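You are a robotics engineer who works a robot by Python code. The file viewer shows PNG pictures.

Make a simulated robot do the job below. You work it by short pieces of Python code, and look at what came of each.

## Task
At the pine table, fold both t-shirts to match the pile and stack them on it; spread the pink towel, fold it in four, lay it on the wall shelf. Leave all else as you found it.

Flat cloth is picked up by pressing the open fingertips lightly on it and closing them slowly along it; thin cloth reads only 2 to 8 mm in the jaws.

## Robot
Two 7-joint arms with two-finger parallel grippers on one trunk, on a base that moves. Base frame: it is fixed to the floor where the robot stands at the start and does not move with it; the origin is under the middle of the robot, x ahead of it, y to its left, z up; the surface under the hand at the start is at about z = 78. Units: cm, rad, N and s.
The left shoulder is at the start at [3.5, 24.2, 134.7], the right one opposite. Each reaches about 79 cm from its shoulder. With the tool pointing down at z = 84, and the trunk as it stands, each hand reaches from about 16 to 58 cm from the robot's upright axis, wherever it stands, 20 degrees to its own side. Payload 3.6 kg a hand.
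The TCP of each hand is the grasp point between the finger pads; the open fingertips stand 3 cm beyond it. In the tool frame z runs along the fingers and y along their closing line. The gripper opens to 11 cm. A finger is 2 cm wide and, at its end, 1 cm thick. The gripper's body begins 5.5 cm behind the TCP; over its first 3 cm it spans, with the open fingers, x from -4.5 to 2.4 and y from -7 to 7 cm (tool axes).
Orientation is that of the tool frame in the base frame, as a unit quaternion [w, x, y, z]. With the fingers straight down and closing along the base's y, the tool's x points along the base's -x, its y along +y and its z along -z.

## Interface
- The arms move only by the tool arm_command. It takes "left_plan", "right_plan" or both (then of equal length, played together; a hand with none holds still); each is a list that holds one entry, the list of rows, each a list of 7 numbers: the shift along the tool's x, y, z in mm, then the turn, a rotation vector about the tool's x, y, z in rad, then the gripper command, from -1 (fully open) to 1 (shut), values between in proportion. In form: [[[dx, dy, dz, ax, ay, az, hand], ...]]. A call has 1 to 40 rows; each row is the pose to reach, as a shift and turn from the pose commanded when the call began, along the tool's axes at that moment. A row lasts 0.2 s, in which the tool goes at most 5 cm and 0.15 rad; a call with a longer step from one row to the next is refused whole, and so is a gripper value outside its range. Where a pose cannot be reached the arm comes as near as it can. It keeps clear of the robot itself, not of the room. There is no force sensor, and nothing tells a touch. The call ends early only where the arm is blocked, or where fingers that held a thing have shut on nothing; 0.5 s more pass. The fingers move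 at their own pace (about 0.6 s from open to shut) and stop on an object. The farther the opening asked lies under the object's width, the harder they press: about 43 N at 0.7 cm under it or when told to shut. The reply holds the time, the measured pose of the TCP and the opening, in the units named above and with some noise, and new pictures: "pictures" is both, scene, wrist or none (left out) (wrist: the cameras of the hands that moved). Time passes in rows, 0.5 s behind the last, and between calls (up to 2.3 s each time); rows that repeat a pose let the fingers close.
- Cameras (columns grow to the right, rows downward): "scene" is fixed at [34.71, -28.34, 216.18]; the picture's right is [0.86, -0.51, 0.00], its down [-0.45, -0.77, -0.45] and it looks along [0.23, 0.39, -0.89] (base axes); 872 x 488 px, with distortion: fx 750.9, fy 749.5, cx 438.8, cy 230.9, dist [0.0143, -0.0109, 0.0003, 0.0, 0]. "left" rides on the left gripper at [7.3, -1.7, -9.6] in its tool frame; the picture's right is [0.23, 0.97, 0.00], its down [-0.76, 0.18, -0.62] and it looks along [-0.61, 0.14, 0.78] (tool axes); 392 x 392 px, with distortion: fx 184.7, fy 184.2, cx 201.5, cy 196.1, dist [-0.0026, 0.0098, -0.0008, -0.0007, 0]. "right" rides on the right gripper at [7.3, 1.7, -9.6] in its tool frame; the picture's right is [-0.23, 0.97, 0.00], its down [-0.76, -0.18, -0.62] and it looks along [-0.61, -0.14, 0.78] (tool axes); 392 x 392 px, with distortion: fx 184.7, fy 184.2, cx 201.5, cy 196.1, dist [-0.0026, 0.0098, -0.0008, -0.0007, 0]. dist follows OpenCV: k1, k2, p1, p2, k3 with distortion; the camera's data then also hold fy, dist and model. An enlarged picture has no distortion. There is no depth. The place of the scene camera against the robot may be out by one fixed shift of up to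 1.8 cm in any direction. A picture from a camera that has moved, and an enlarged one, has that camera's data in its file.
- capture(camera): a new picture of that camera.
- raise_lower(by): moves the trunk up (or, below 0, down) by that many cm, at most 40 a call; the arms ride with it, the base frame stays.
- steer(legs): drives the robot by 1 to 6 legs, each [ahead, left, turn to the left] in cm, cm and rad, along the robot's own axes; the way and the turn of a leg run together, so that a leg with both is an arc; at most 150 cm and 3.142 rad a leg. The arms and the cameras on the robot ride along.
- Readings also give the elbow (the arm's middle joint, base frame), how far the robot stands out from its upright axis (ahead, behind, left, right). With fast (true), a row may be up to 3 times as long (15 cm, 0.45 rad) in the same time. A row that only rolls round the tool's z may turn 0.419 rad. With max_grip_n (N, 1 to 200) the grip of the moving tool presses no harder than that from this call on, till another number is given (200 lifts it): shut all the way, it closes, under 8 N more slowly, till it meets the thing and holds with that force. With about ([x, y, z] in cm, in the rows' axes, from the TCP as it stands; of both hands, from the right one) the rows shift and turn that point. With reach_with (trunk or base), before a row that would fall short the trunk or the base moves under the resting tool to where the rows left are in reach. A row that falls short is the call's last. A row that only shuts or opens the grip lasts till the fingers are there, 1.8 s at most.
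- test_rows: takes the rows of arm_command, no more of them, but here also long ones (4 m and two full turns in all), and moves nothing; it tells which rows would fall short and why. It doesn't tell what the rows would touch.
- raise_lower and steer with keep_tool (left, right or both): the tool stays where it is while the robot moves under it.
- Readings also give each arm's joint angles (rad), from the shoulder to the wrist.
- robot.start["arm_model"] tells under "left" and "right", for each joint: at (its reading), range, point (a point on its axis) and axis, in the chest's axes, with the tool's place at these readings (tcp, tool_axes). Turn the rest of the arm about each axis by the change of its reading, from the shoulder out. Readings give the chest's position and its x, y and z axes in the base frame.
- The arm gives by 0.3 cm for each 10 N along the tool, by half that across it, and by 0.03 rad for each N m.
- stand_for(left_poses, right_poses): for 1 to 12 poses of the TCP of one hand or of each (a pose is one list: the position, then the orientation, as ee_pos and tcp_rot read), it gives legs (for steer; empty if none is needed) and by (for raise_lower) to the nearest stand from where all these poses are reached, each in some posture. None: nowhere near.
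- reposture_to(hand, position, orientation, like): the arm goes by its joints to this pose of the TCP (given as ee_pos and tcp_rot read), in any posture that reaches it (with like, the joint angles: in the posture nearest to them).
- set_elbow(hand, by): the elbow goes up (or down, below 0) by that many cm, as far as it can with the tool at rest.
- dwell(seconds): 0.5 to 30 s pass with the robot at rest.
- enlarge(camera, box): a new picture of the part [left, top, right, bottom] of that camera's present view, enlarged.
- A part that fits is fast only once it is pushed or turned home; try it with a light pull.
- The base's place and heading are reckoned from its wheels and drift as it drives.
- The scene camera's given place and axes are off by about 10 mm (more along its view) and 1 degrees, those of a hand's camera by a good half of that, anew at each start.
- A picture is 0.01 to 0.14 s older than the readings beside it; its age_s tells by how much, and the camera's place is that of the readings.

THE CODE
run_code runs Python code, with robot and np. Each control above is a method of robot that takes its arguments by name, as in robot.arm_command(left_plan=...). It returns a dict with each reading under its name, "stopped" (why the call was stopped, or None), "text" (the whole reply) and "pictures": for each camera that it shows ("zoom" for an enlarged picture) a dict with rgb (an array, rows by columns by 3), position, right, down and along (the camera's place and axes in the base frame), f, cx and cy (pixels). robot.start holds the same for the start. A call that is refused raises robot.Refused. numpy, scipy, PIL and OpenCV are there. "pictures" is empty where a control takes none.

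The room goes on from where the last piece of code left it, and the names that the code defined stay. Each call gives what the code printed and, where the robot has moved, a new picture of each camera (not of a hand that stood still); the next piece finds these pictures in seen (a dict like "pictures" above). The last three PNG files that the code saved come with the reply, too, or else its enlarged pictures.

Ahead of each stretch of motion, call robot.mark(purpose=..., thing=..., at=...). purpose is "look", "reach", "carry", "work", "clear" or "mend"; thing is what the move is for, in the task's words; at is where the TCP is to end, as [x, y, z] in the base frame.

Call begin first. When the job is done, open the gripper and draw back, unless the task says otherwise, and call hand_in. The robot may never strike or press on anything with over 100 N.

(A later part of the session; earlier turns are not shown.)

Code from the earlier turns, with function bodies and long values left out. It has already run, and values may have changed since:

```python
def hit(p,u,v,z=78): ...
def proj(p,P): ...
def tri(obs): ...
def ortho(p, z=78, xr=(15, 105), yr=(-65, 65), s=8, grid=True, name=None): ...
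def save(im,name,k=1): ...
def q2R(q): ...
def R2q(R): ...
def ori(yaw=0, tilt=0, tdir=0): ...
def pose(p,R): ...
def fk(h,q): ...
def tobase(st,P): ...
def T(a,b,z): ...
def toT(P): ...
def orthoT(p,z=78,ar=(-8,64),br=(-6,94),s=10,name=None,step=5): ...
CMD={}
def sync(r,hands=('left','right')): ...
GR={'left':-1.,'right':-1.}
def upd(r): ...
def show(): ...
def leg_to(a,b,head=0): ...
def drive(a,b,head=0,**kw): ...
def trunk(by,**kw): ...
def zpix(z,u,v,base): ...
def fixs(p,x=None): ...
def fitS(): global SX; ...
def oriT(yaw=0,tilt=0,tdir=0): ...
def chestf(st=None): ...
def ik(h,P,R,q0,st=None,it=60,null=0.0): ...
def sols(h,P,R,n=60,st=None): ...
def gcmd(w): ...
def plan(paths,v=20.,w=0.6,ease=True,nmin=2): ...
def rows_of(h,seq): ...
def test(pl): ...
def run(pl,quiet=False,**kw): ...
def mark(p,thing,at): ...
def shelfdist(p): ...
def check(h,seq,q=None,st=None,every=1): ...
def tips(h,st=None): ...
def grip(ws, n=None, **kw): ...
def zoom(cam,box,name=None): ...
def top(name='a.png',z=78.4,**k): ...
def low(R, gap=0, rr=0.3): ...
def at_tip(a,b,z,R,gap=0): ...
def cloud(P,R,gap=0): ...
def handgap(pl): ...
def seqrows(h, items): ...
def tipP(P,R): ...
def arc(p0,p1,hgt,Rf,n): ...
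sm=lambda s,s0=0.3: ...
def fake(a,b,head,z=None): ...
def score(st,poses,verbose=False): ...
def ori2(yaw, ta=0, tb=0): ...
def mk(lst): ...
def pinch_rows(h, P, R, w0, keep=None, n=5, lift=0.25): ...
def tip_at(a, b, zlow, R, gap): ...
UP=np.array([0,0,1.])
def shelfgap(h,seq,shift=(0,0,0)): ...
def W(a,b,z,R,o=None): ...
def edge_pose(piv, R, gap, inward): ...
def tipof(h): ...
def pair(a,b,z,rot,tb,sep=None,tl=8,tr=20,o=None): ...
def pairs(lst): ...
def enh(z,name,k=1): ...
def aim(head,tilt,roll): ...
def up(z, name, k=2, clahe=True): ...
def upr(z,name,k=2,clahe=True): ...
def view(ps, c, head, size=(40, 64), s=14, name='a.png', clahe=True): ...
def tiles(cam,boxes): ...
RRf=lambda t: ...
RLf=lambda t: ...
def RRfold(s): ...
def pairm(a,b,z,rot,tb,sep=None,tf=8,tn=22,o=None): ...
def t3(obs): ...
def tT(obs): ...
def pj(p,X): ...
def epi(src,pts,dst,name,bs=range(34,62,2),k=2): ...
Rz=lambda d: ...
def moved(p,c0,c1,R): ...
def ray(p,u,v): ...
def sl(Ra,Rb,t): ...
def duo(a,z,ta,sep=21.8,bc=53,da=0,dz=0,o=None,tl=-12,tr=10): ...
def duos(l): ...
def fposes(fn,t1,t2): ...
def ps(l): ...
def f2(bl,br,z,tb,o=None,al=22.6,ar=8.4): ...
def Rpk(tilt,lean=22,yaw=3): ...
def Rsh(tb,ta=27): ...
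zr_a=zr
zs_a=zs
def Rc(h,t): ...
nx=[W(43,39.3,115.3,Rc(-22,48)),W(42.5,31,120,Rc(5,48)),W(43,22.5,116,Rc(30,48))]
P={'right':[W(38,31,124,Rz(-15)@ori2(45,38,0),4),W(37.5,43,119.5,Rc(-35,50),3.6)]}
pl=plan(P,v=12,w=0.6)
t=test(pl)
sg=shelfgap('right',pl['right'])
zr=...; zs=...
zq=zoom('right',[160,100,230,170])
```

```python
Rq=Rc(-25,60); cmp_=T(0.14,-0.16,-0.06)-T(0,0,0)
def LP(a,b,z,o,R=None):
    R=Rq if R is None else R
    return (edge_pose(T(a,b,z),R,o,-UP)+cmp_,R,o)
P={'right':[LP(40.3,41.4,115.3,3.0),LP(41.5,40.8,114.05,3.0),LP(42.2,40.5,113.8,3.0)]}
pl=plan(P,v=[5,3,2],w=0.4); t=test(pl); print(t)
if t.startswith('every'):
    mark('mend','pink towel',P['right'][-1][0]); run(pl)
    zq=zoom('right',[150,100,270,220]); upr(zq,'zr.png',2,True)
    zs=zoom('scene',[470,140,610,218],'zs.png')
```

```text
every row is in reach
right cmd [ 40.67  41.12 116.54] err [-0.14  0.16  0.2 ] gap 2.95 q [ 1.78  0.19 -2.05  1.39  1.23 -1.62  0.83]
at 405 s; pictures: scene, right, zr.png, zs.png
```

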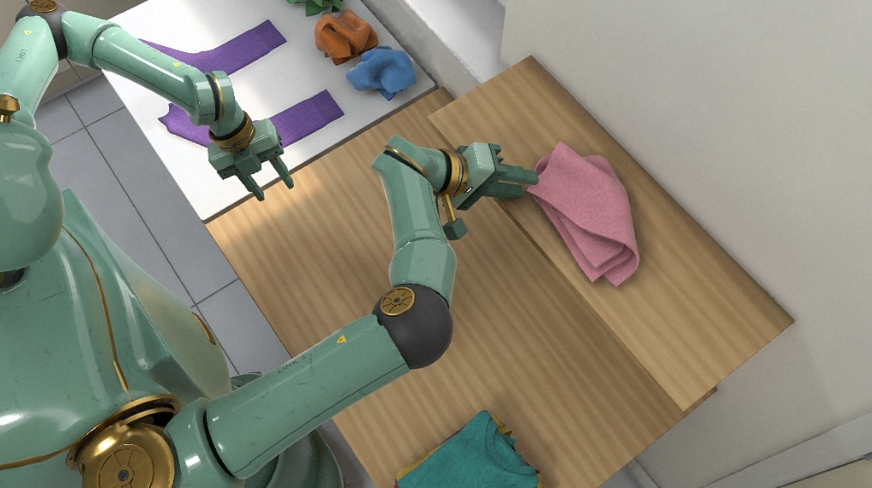

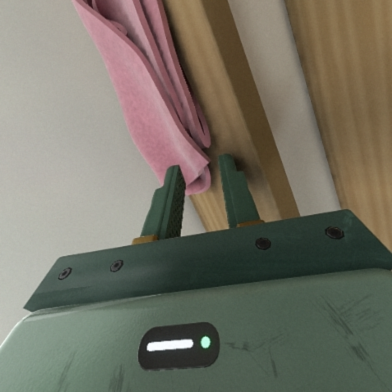

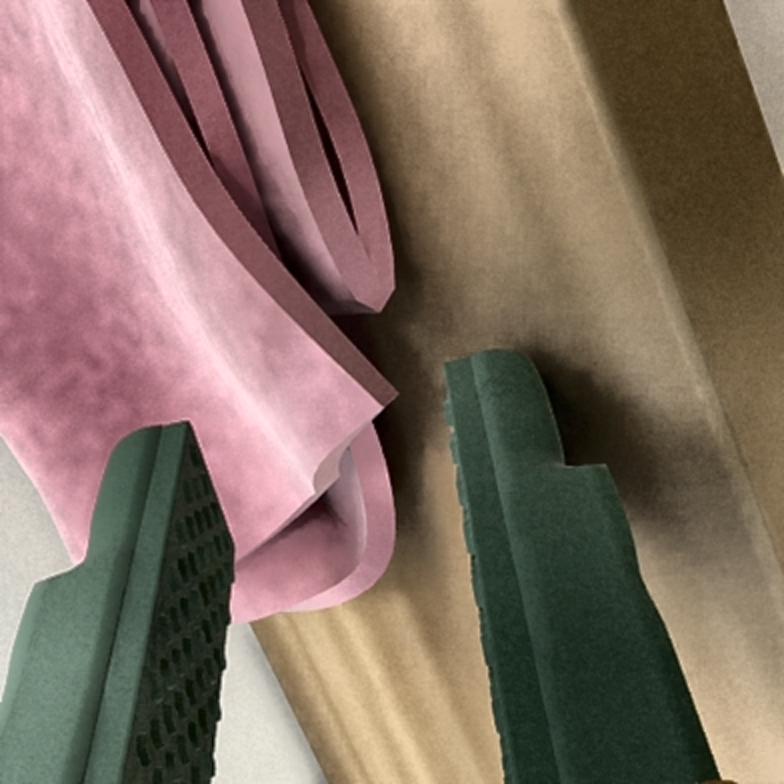

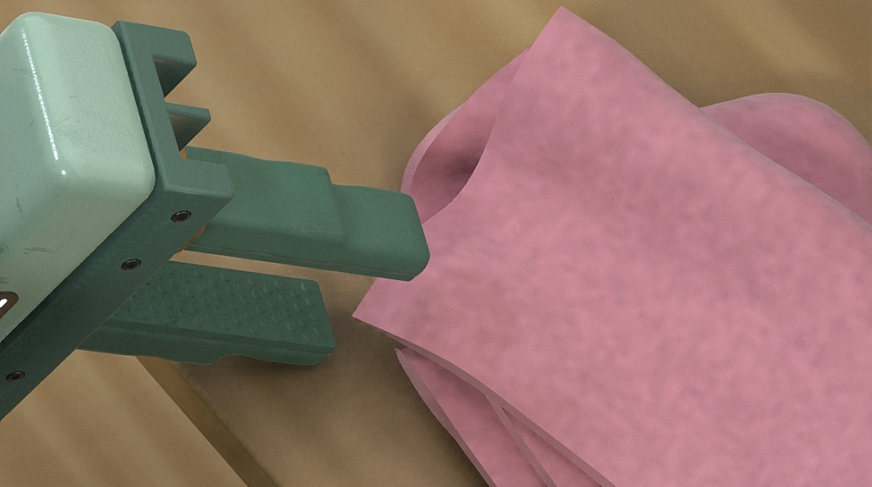

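```python
P={'right':[LP(43.4,39.97,113.85,3.0),LP(44.3,39.6,114.05,3.0)]}
pl=plan(P,v=2.5,w=0.4); t=test(pl); print(t)
if t.startswith('every'):
    mark('mend','pink towel',P['right'][-1][0]); run(pl)
    zq=zoom('right',[150,100,270,220]); upr(zq,'zr.png',2,True)
    zs=zoom('scene',[470,140,610,218],'zs.png')
```

```text
every row is in reach
right cmd [ 42.77  40.22 116.79] err [-0.17  0.15  0.14] gap 2.98 q [ 1.77  0.19 -2.05  1.3   1.19 -1.55  0.74]
at 407 s; pictures: scene, right, zr.png, zs.png
```

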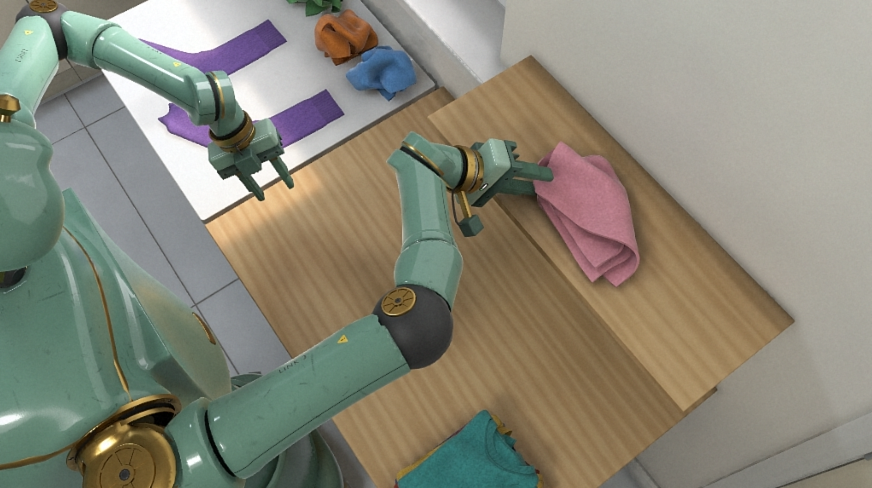

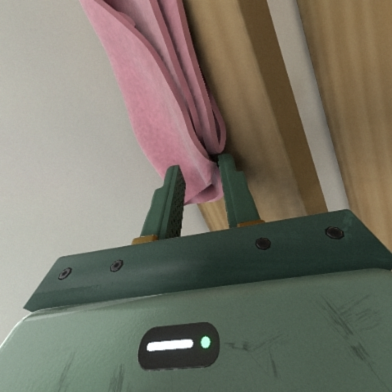

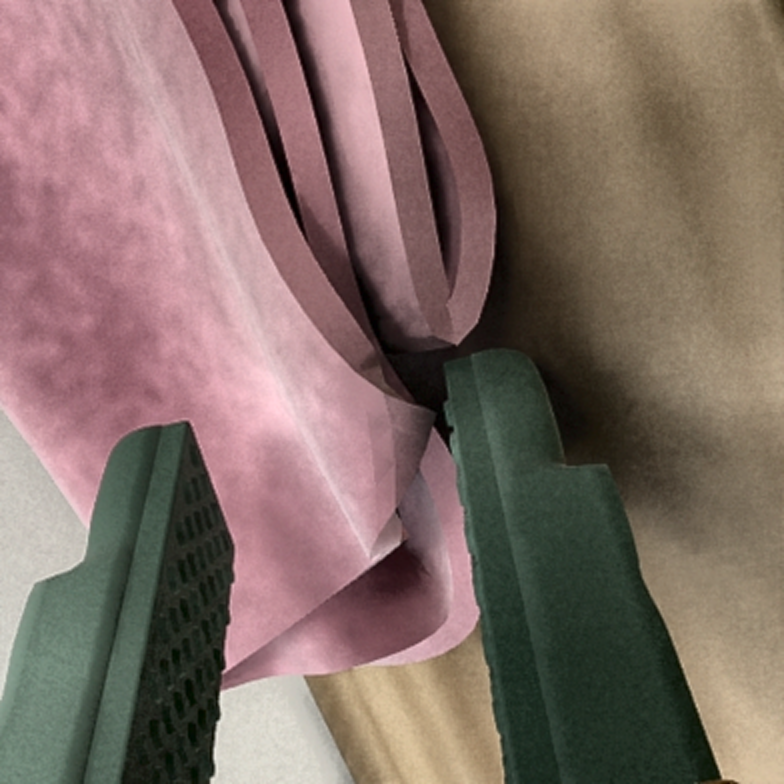

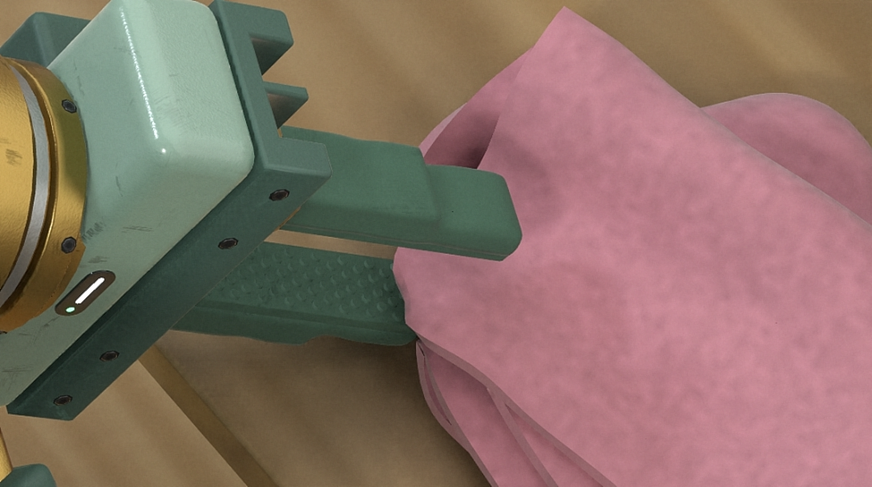

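```python
P={'right':[LP(43.9,39.8,114.6,3.0),LP(43.9,39.8,115.4,3.0)]}
pl=plan(P,v=2,w=0.4); t=test(pl); print(t)
if t.startswith('every'):
    mark('mend','pink towel',P['right'][-1][0]); run(pl)
    zq=zoom('right',[150,100,270,220]); upr(zq,'zr.png',2,True)
    zs=zoom('scene',[470,140,610,218],'zs.png')
```

```text
every row is in reach
right cmd [ 42.37  40.42 118.14] err [-0.05  0.17  0.11] gap 2.98 q [ 1.79  0.19 -2.03  1.32  1.22 -1.58  0.74]
at 409 s; pictures: scene, right, zr.png, zs.png
```

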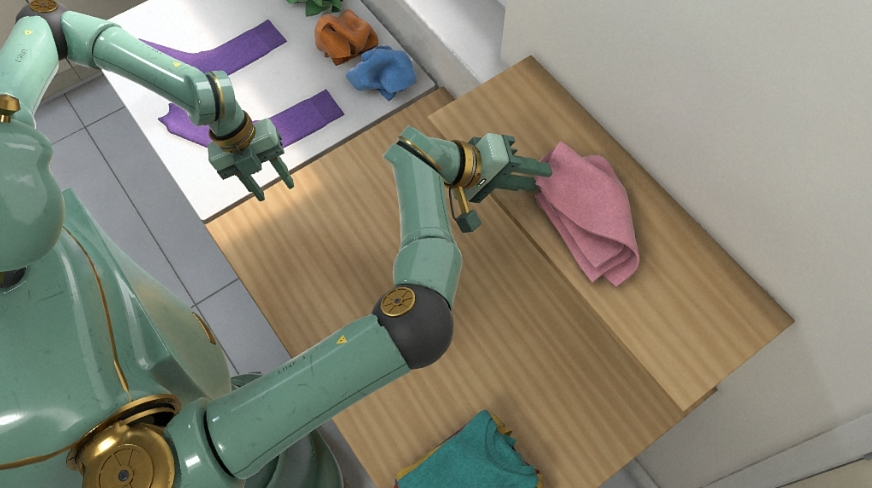

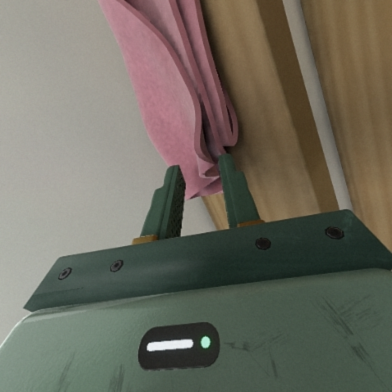

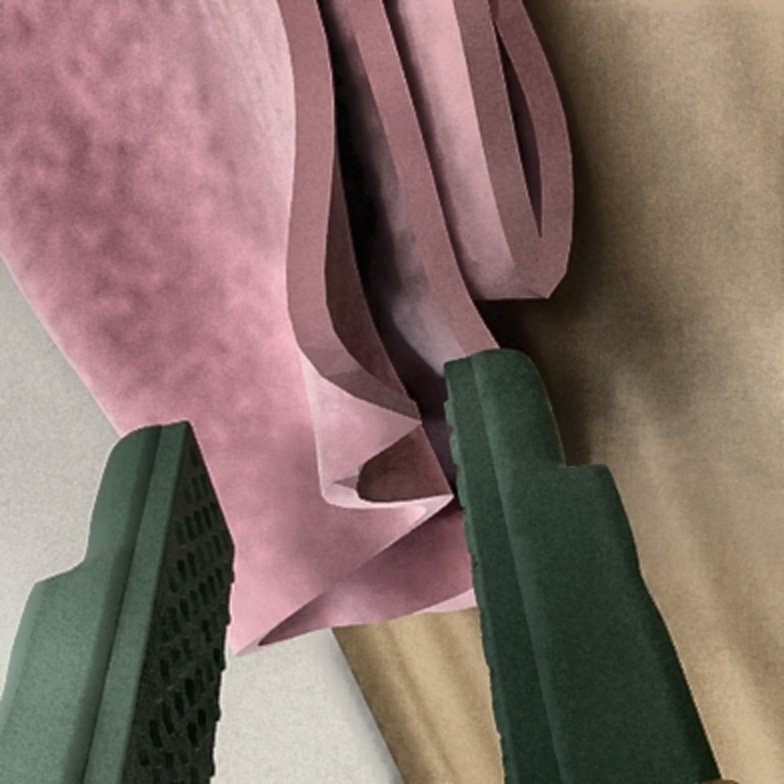

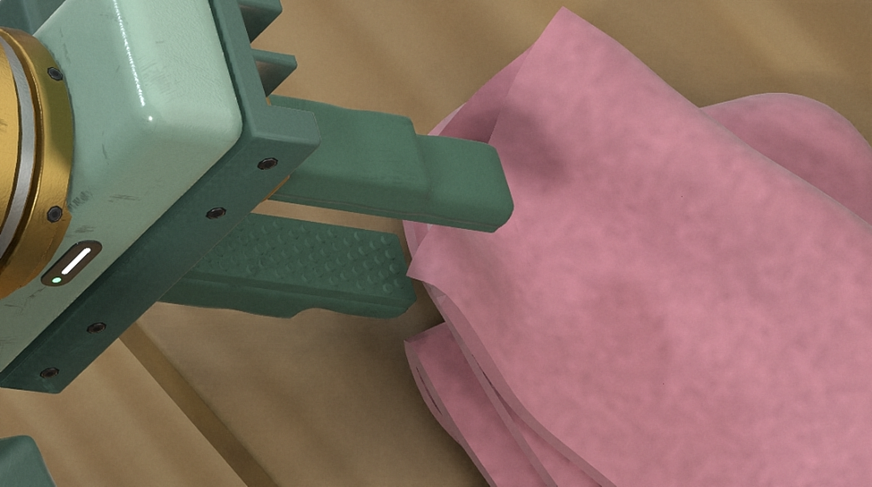

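```python
Rq2=Rc(-25,42)
P={'right':[LP(44.75,39.4,115.35,3.0,Rq2)]}
pl=plan(P,v=3,w=0.4); t=test(pl); print(t)
if t.startswith('every'):
    mark('mend','pink towel',P['right'][-1][0]); run(pl)
    zq=zoom('right',[150,100,270,220]); upr(zq,'zr.png',2,True)
    zs=zoom('scene',[470,140,610,218],'zs.png')
```

```text
every row is in reach
right cmd [ 44.08  39.62 118.52] err [-0.07  0.16  0.14] gap 2.98 q [ 1.77  0.18 -1.9   1.06  1.53 -1.47  0.33]
at 410 s; pictures: scene, right, zr.png, zs.png
```

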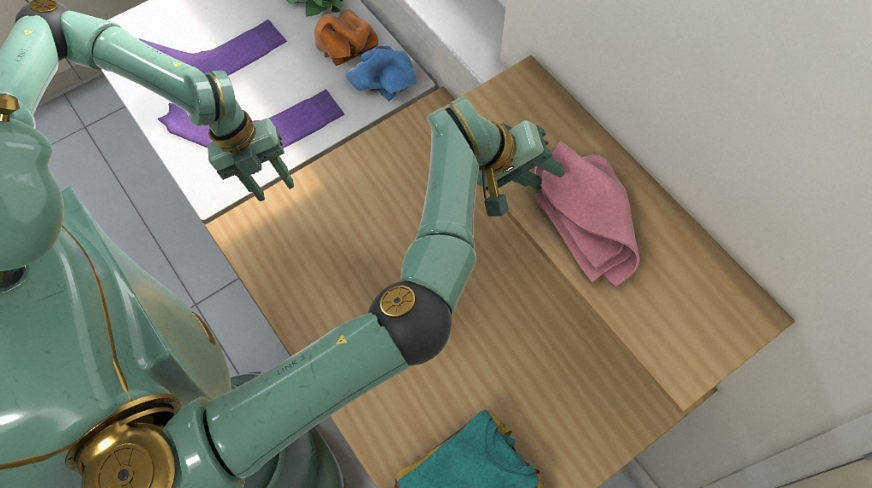

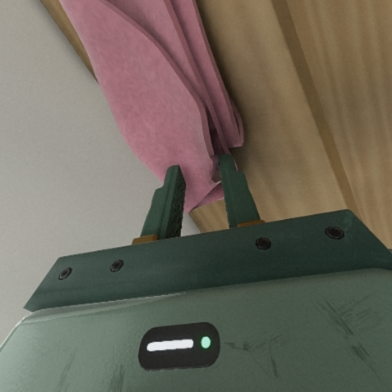

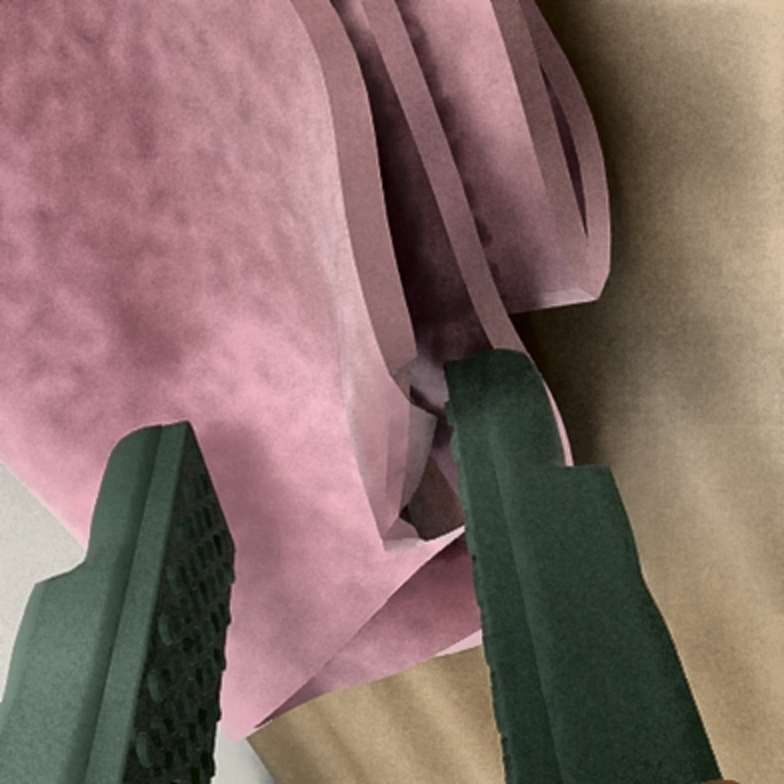

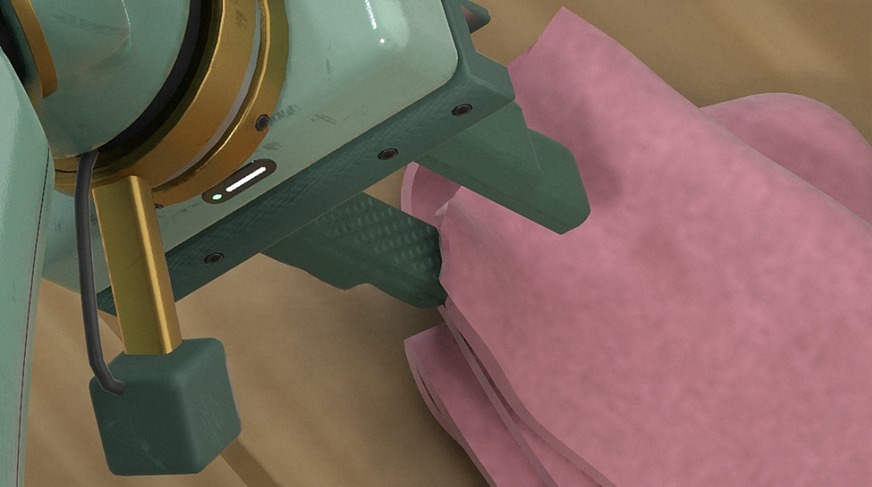

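```python
it=[LP(45.1,39.25,115.4,3.0,Rq2),LP(45.5,39.1,115.45,2.8,Rq2),LP(45.75,39.0,115.45,2.2,Rq2),LP(45.85,38.95,115.45,1.6,Rq2),LP(45.9,38.9,115.45,1.0,Rq2)]
e=LP(45.9,38.9,115.5,0.6,Rq2); it+=[(e[0],Rq2,0.0),(e[0]+[0,0,0.1],Rq2,0.0)]
pl={'right':seqrows('right',it)}; t=test(pl); print(t)
if t.startswith('every'):
    mark('mend','pink towel',e[0]); run(pl)
    zq=zoom('right',[150,100,270,220]); upr(zq,'zr.png',2,True)
    zs=zoom('scene',[470,140,610,218],'zs.png')
```

```text
every row is in reach
right cmd [ 44.42  39.49 117.97] err [-0.08  0.1   0.14] gap 0.31 q [ 1.76  0.18 -1.9   1.04  1.52 -1.45  0.31]
at 412 s; pictures: scene, right, zr.png, zs.png
```

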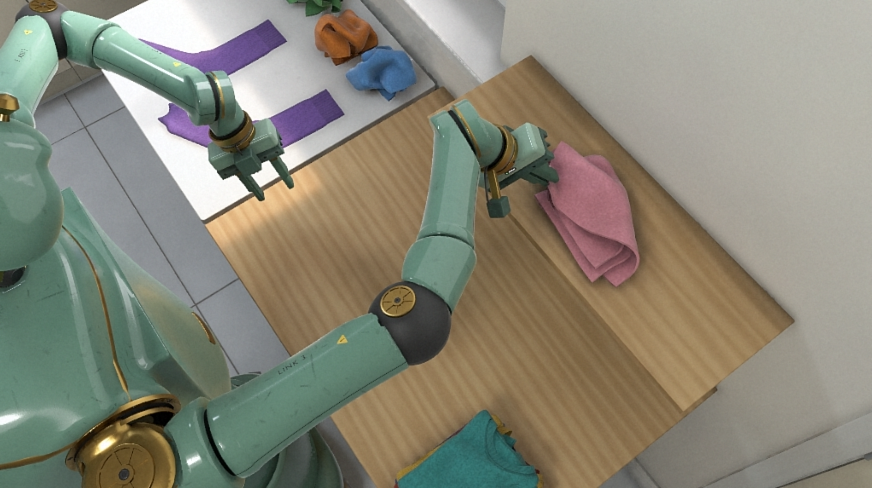

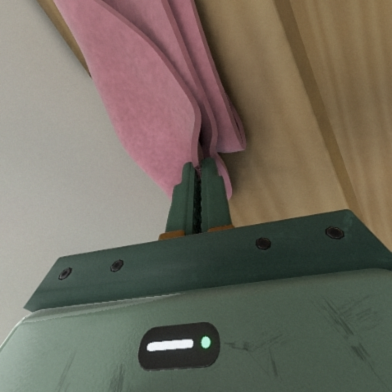

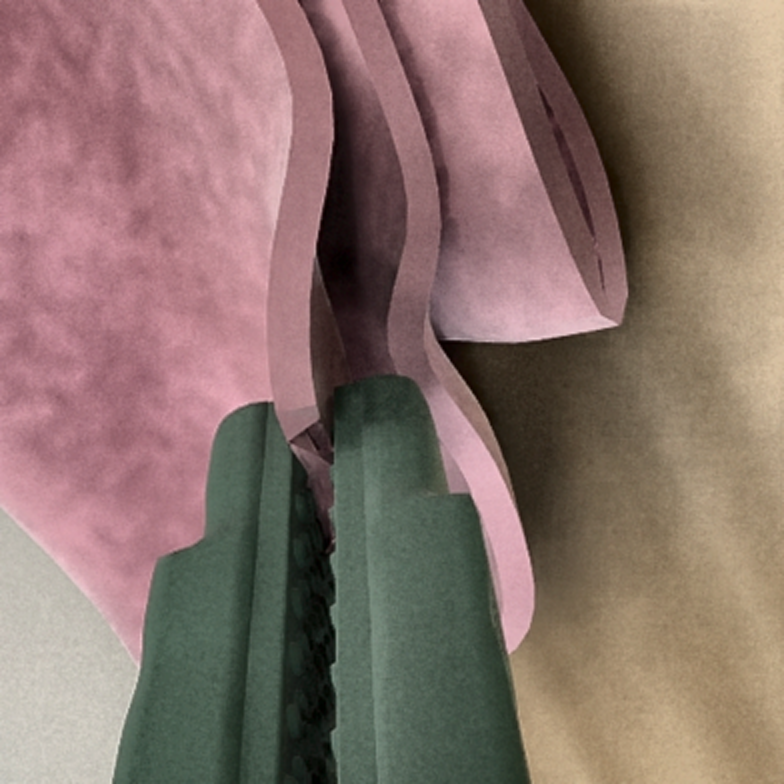

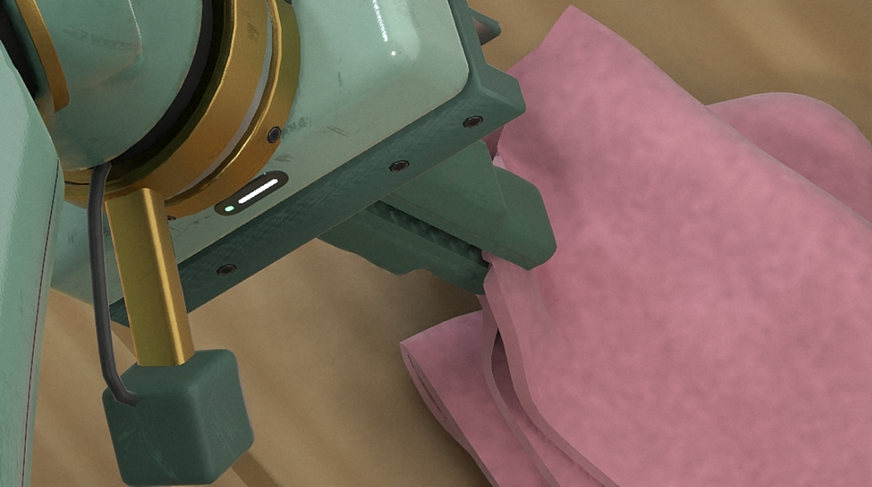

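```python
print(toT(tipof('right')))
P={'right':[W(45,37,118.3,Rc(-18,45)),W(43.5,31,120.8,Rc(5,50)),W(42.8,24.5,119,Rc(30,54))]}
pl=plan(P,v=6,w=0.45); t=test(pl); print(t,shelfgap('right',pl['right'][3:]))
if t.startswith('every'):
    mark('mend','pink towel',P['right'][-1][0]); run(pl)
    zr=zoom('right',[60,10,360,310]); upr(zr,'zr.png',2,False)
    zs=zoom('scene',[490,130,710,300],'zs.png')
    orthoT(zs,114,(36,62),(14,48),26,'o1.png',2)
```

```text
[ 46.24  38.65 115.74]
every row is in reach 3.8
right cmd [ 40.7   23.29 120.76] err [-0.12  0.12  0.17] gap 0.29 q [ 1.71  0.96 -1.75  1.46  1.85 -0.62 -1.48]
at 416 s; pictures: scene, right, zr.png, zs.png, o1.png
```

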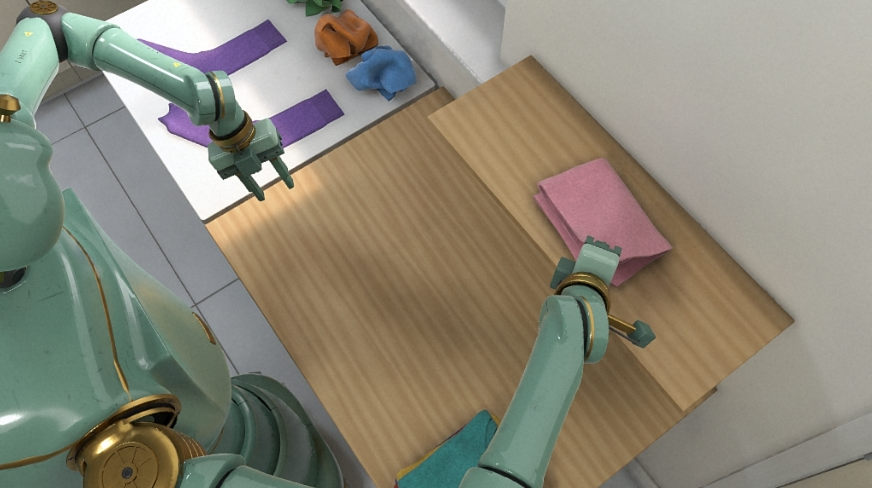

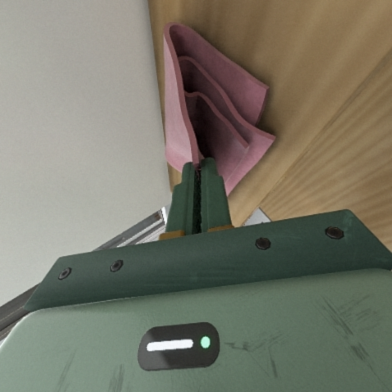

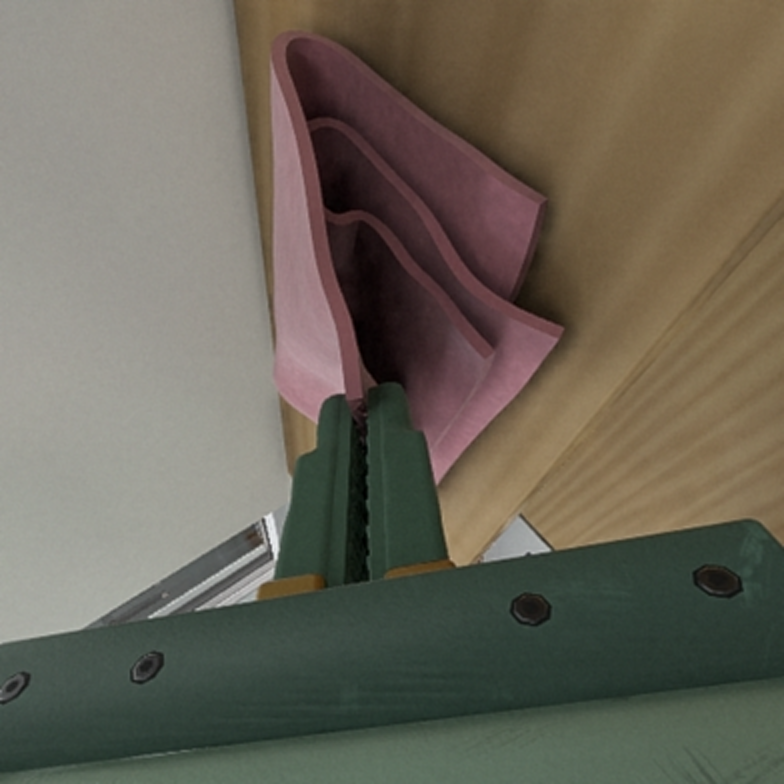

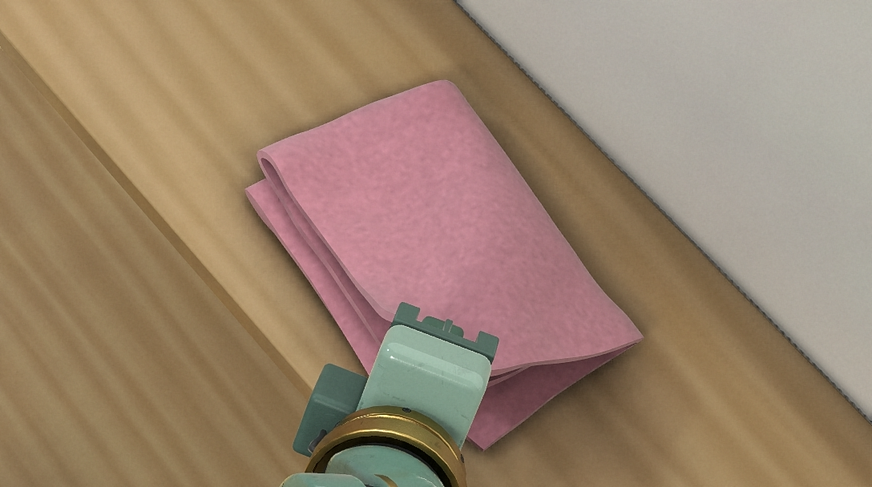

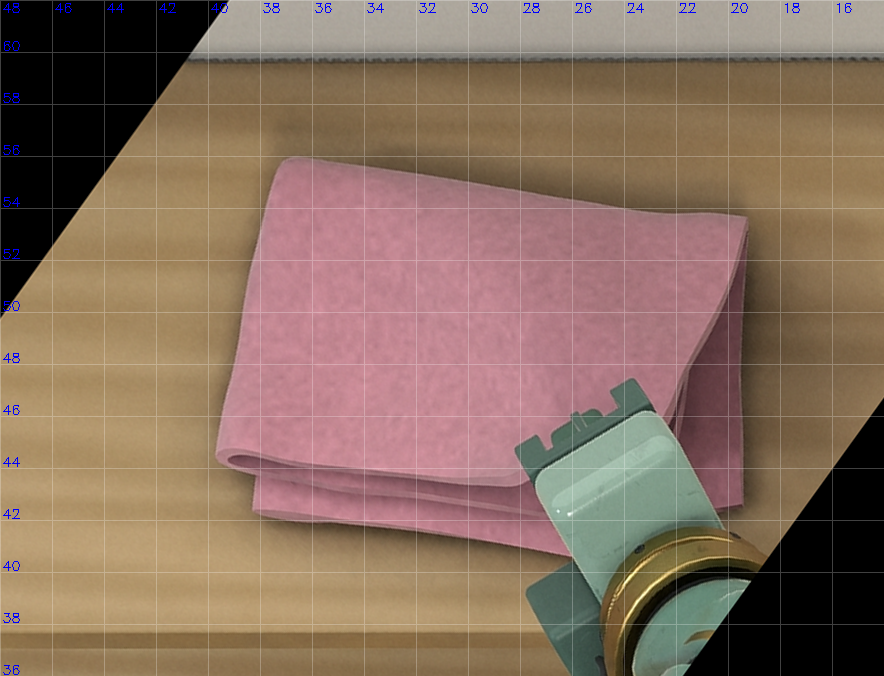

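```python
Re=Rc(35,56)
P={'right':[W(42.5,23.5,117.3,Re),W(42.4,23.1,115.8,Re)]}
pl=plan(P,v=4,w=0.45); t=test(pl); print(t)
if t.startswith('every'):
    mark('mend','pink towel',P['right'][-1][0]); ok=run(pl)
    def LQ(a,b,z,o): return (edge_pose(T(a,b,z),Re,o,-UP),Re,o)
    P={'right':[LQ(42.3,23.05,115.65,1.8),LQ(40.8,22.0,115.5,2.4),LQ(38.5,20.4,115.7,2.6),LQ(33,18,119,3.5)]}
    pl=plan(P,v=[1.5,3,4,8],w=0.45); t=test(pl); print(t)
    if ok and t.startswith('every'):
        mark('clear','pink towel',P['right'][-1][0]); run(pl)
    zr=zoom('right',[60,10,360,310]); upr(zr,'zr.png',2,False)
    zs=zoom('scene',[490,130,710,300],'zs.png')
    orthoT(zs,114,(36,62),(14,48),26,'o1.png',2)
```

```text
every row is in reach
right cmd [ 40.36  21.67 117.48] err [-0.07  0.11  0.19] gap 0.29 q [ 1.57  0.99 -1.66  1.39  2.08 -0.59 -1.86]
every row is in reach
right cmd [ 31.76  17.13 122.13] err [-0.11  0.1   0.18] gap 3.41 q [ 1.65  1.32 -1.61  1.72  2.04 -0.71 -1.74]
at 422 s; pictures: scene, right, zr.png, zs.png, o1.png
```

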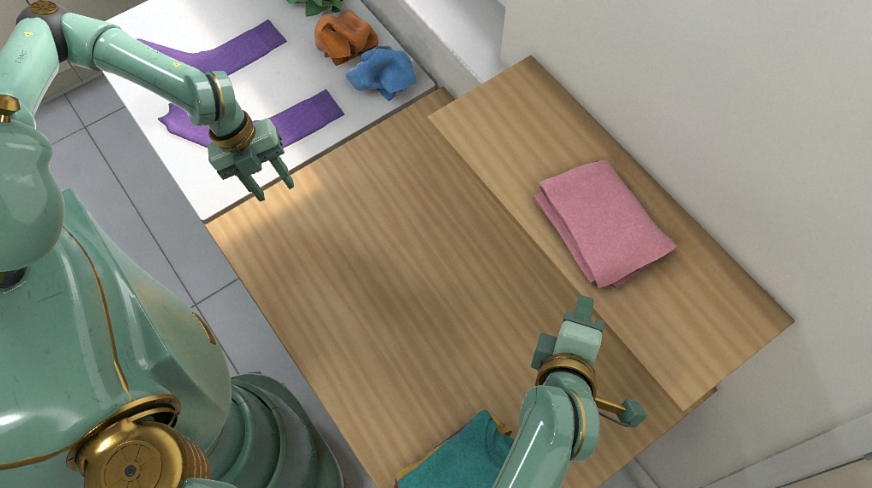

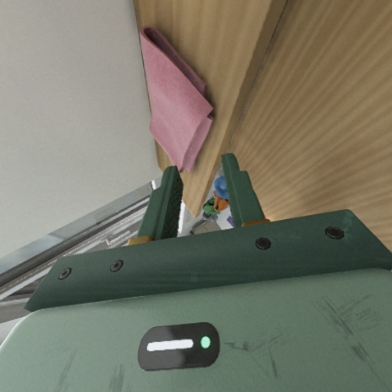

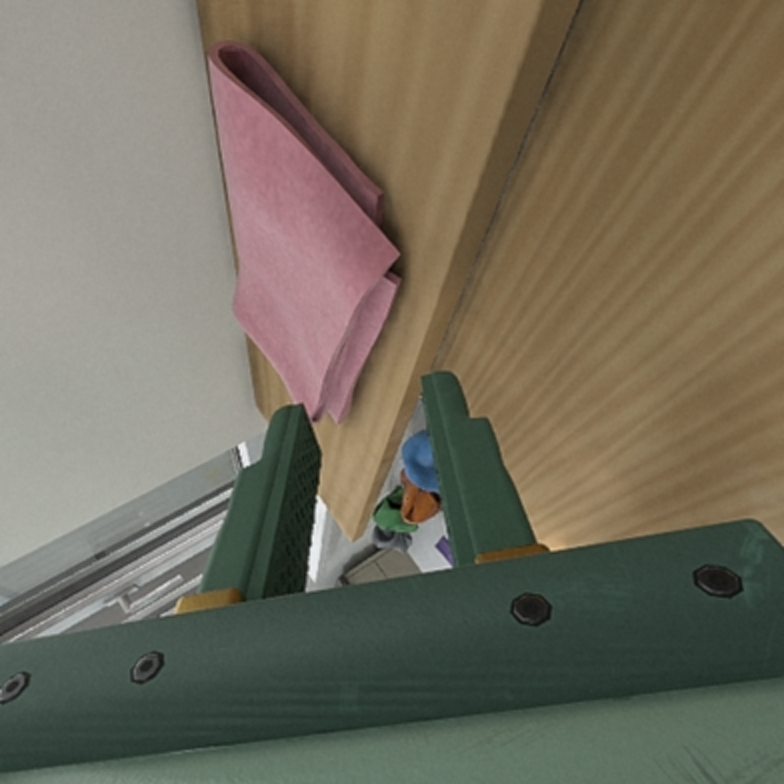

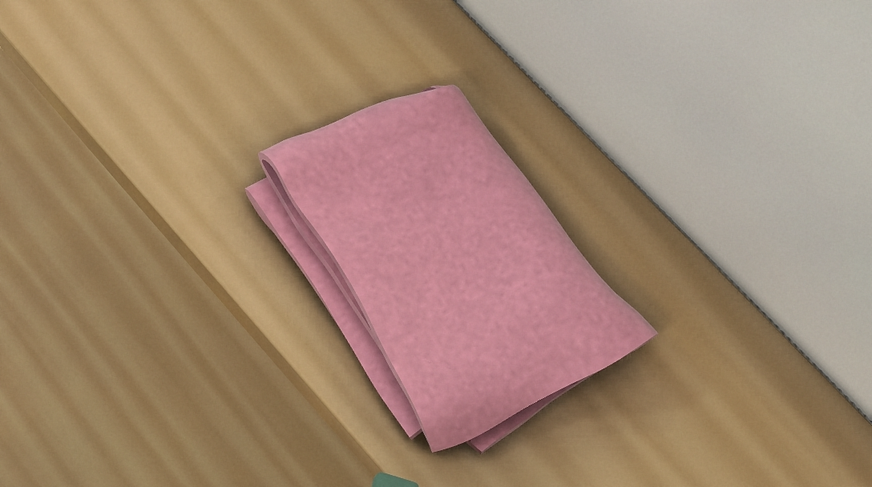

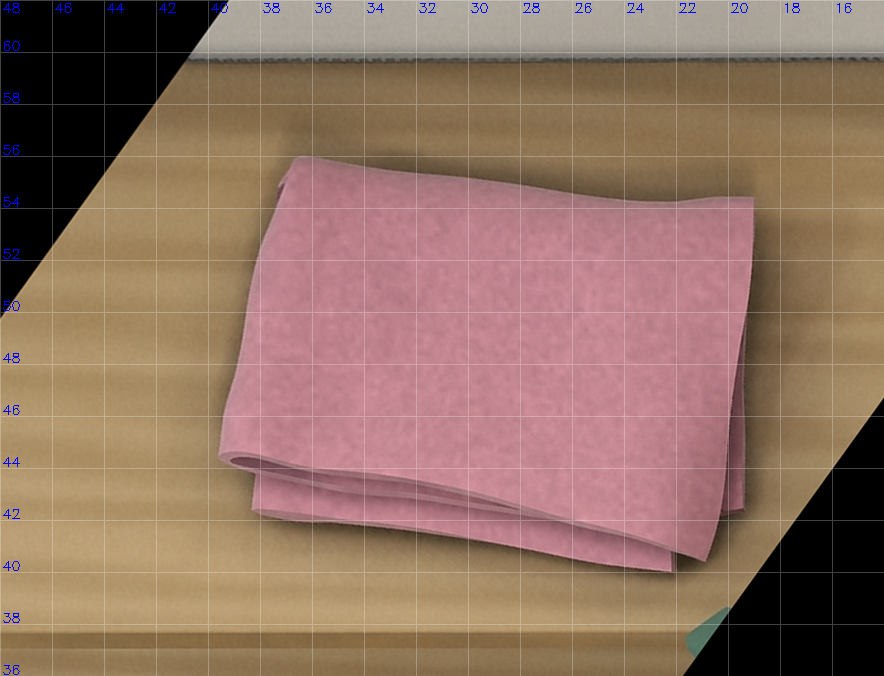

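```python
P={'right':[W(23,22,119,Rc(25,42),7),W(13,31,112,ori2(90,15,15),9)],'left':[(CMD['left'][0],CMD['left'][1],7),(CMD['left'][0],CMD['left'][1],9)]}
pl=plan(P,v=14,w=0.6); t=test(pl); print(t,shelfgap('right',pl['right']),handgap(pl))
if t.startswith('every'):
    mark('clear','pink towel',P['right'][-1][0]); run(pl)
    zs=zoom('scene',[490,130,710,300],'zs.png')
    zp=zoom('scene',[370,380,570,488],'zp.png')
    zl=zoom('left',[165,185,255,275]); upr(zl,'zl.png',2,False)
```

```text
every row is in reach 7.7 35.2
right cmd [ 12.22  30.25 114.8 ] err [-0.13  0.13  0.09] gap 8.9 q [ 1.81  1.23 -1.8   2.41  1.8  -1.37  0.07]
left cmd [ 12.58  71.02 104.79] err [-0.   -0.02  0.07] gap 8.95 q [ 1.01  1.03 -1.26  2.23  1.62 -1.42 -0.36]
at 424 s; pictures: scene, right, left, zs.png, zp.png, zl.png
```

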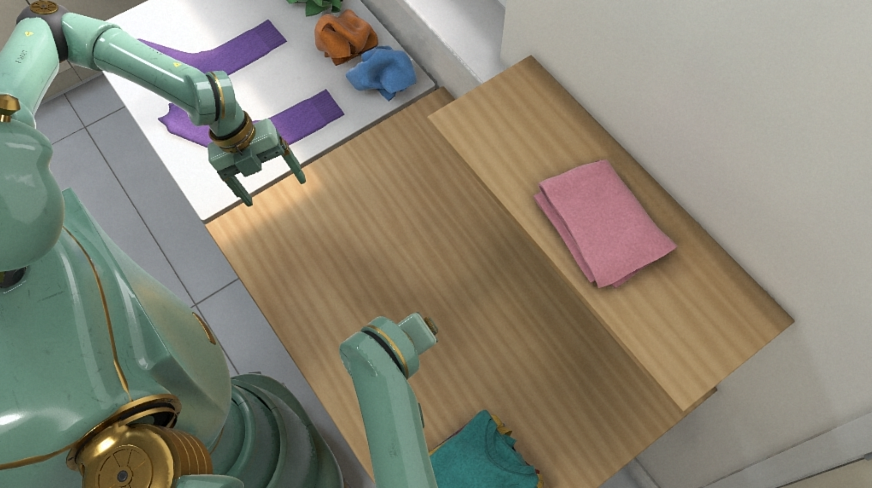

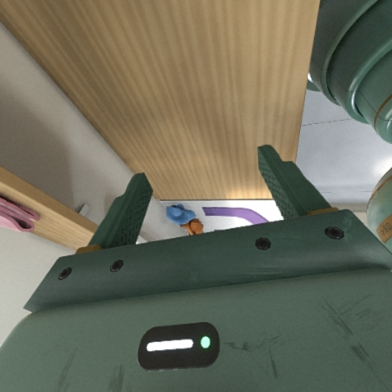

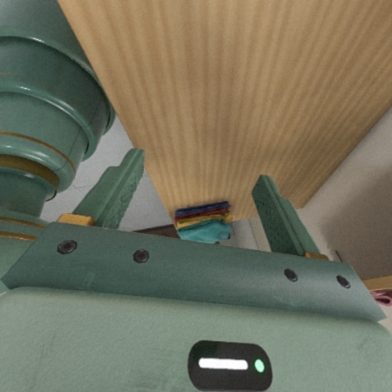

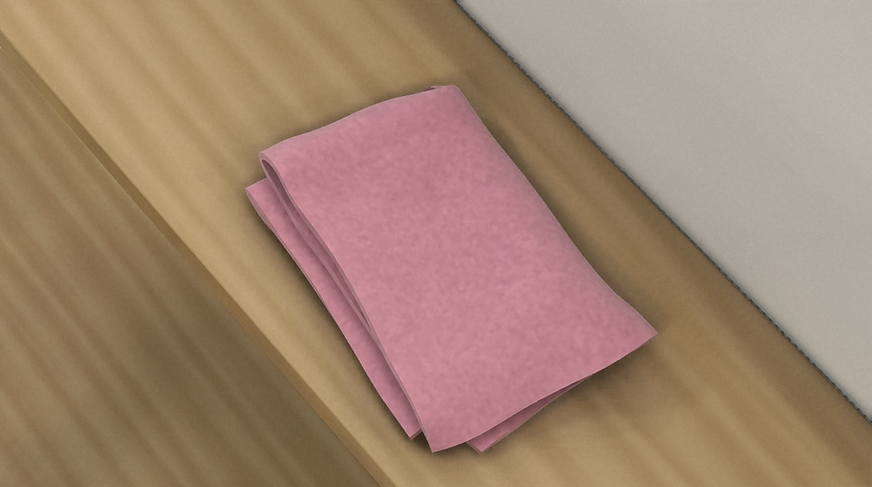

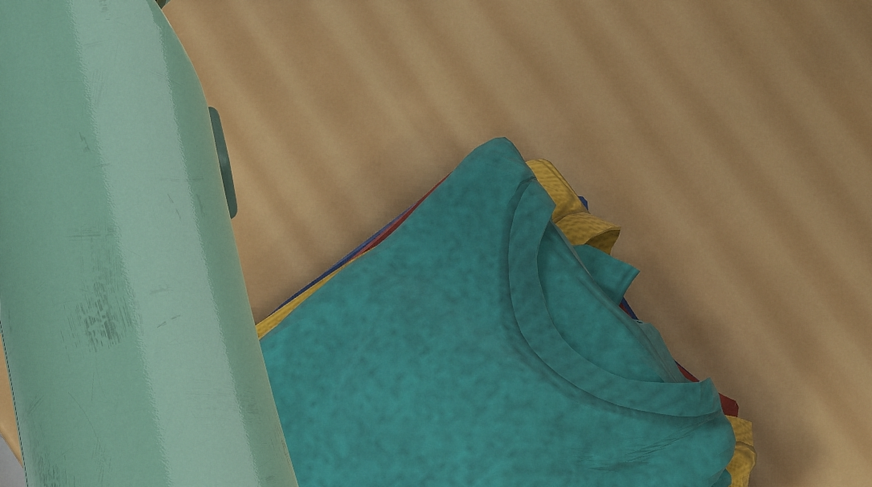

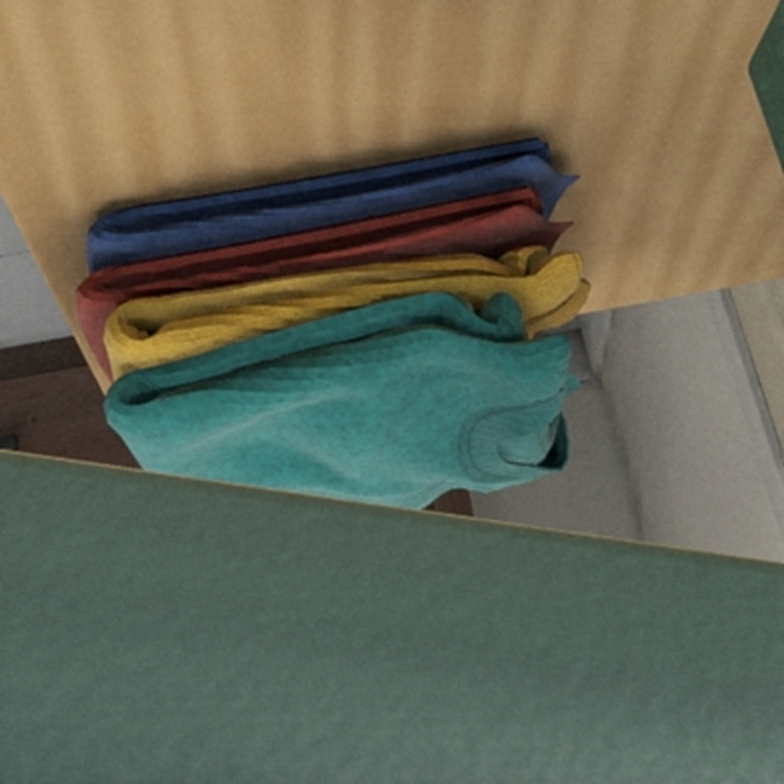

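Request:
hand_in()

```text
Handed in.
```

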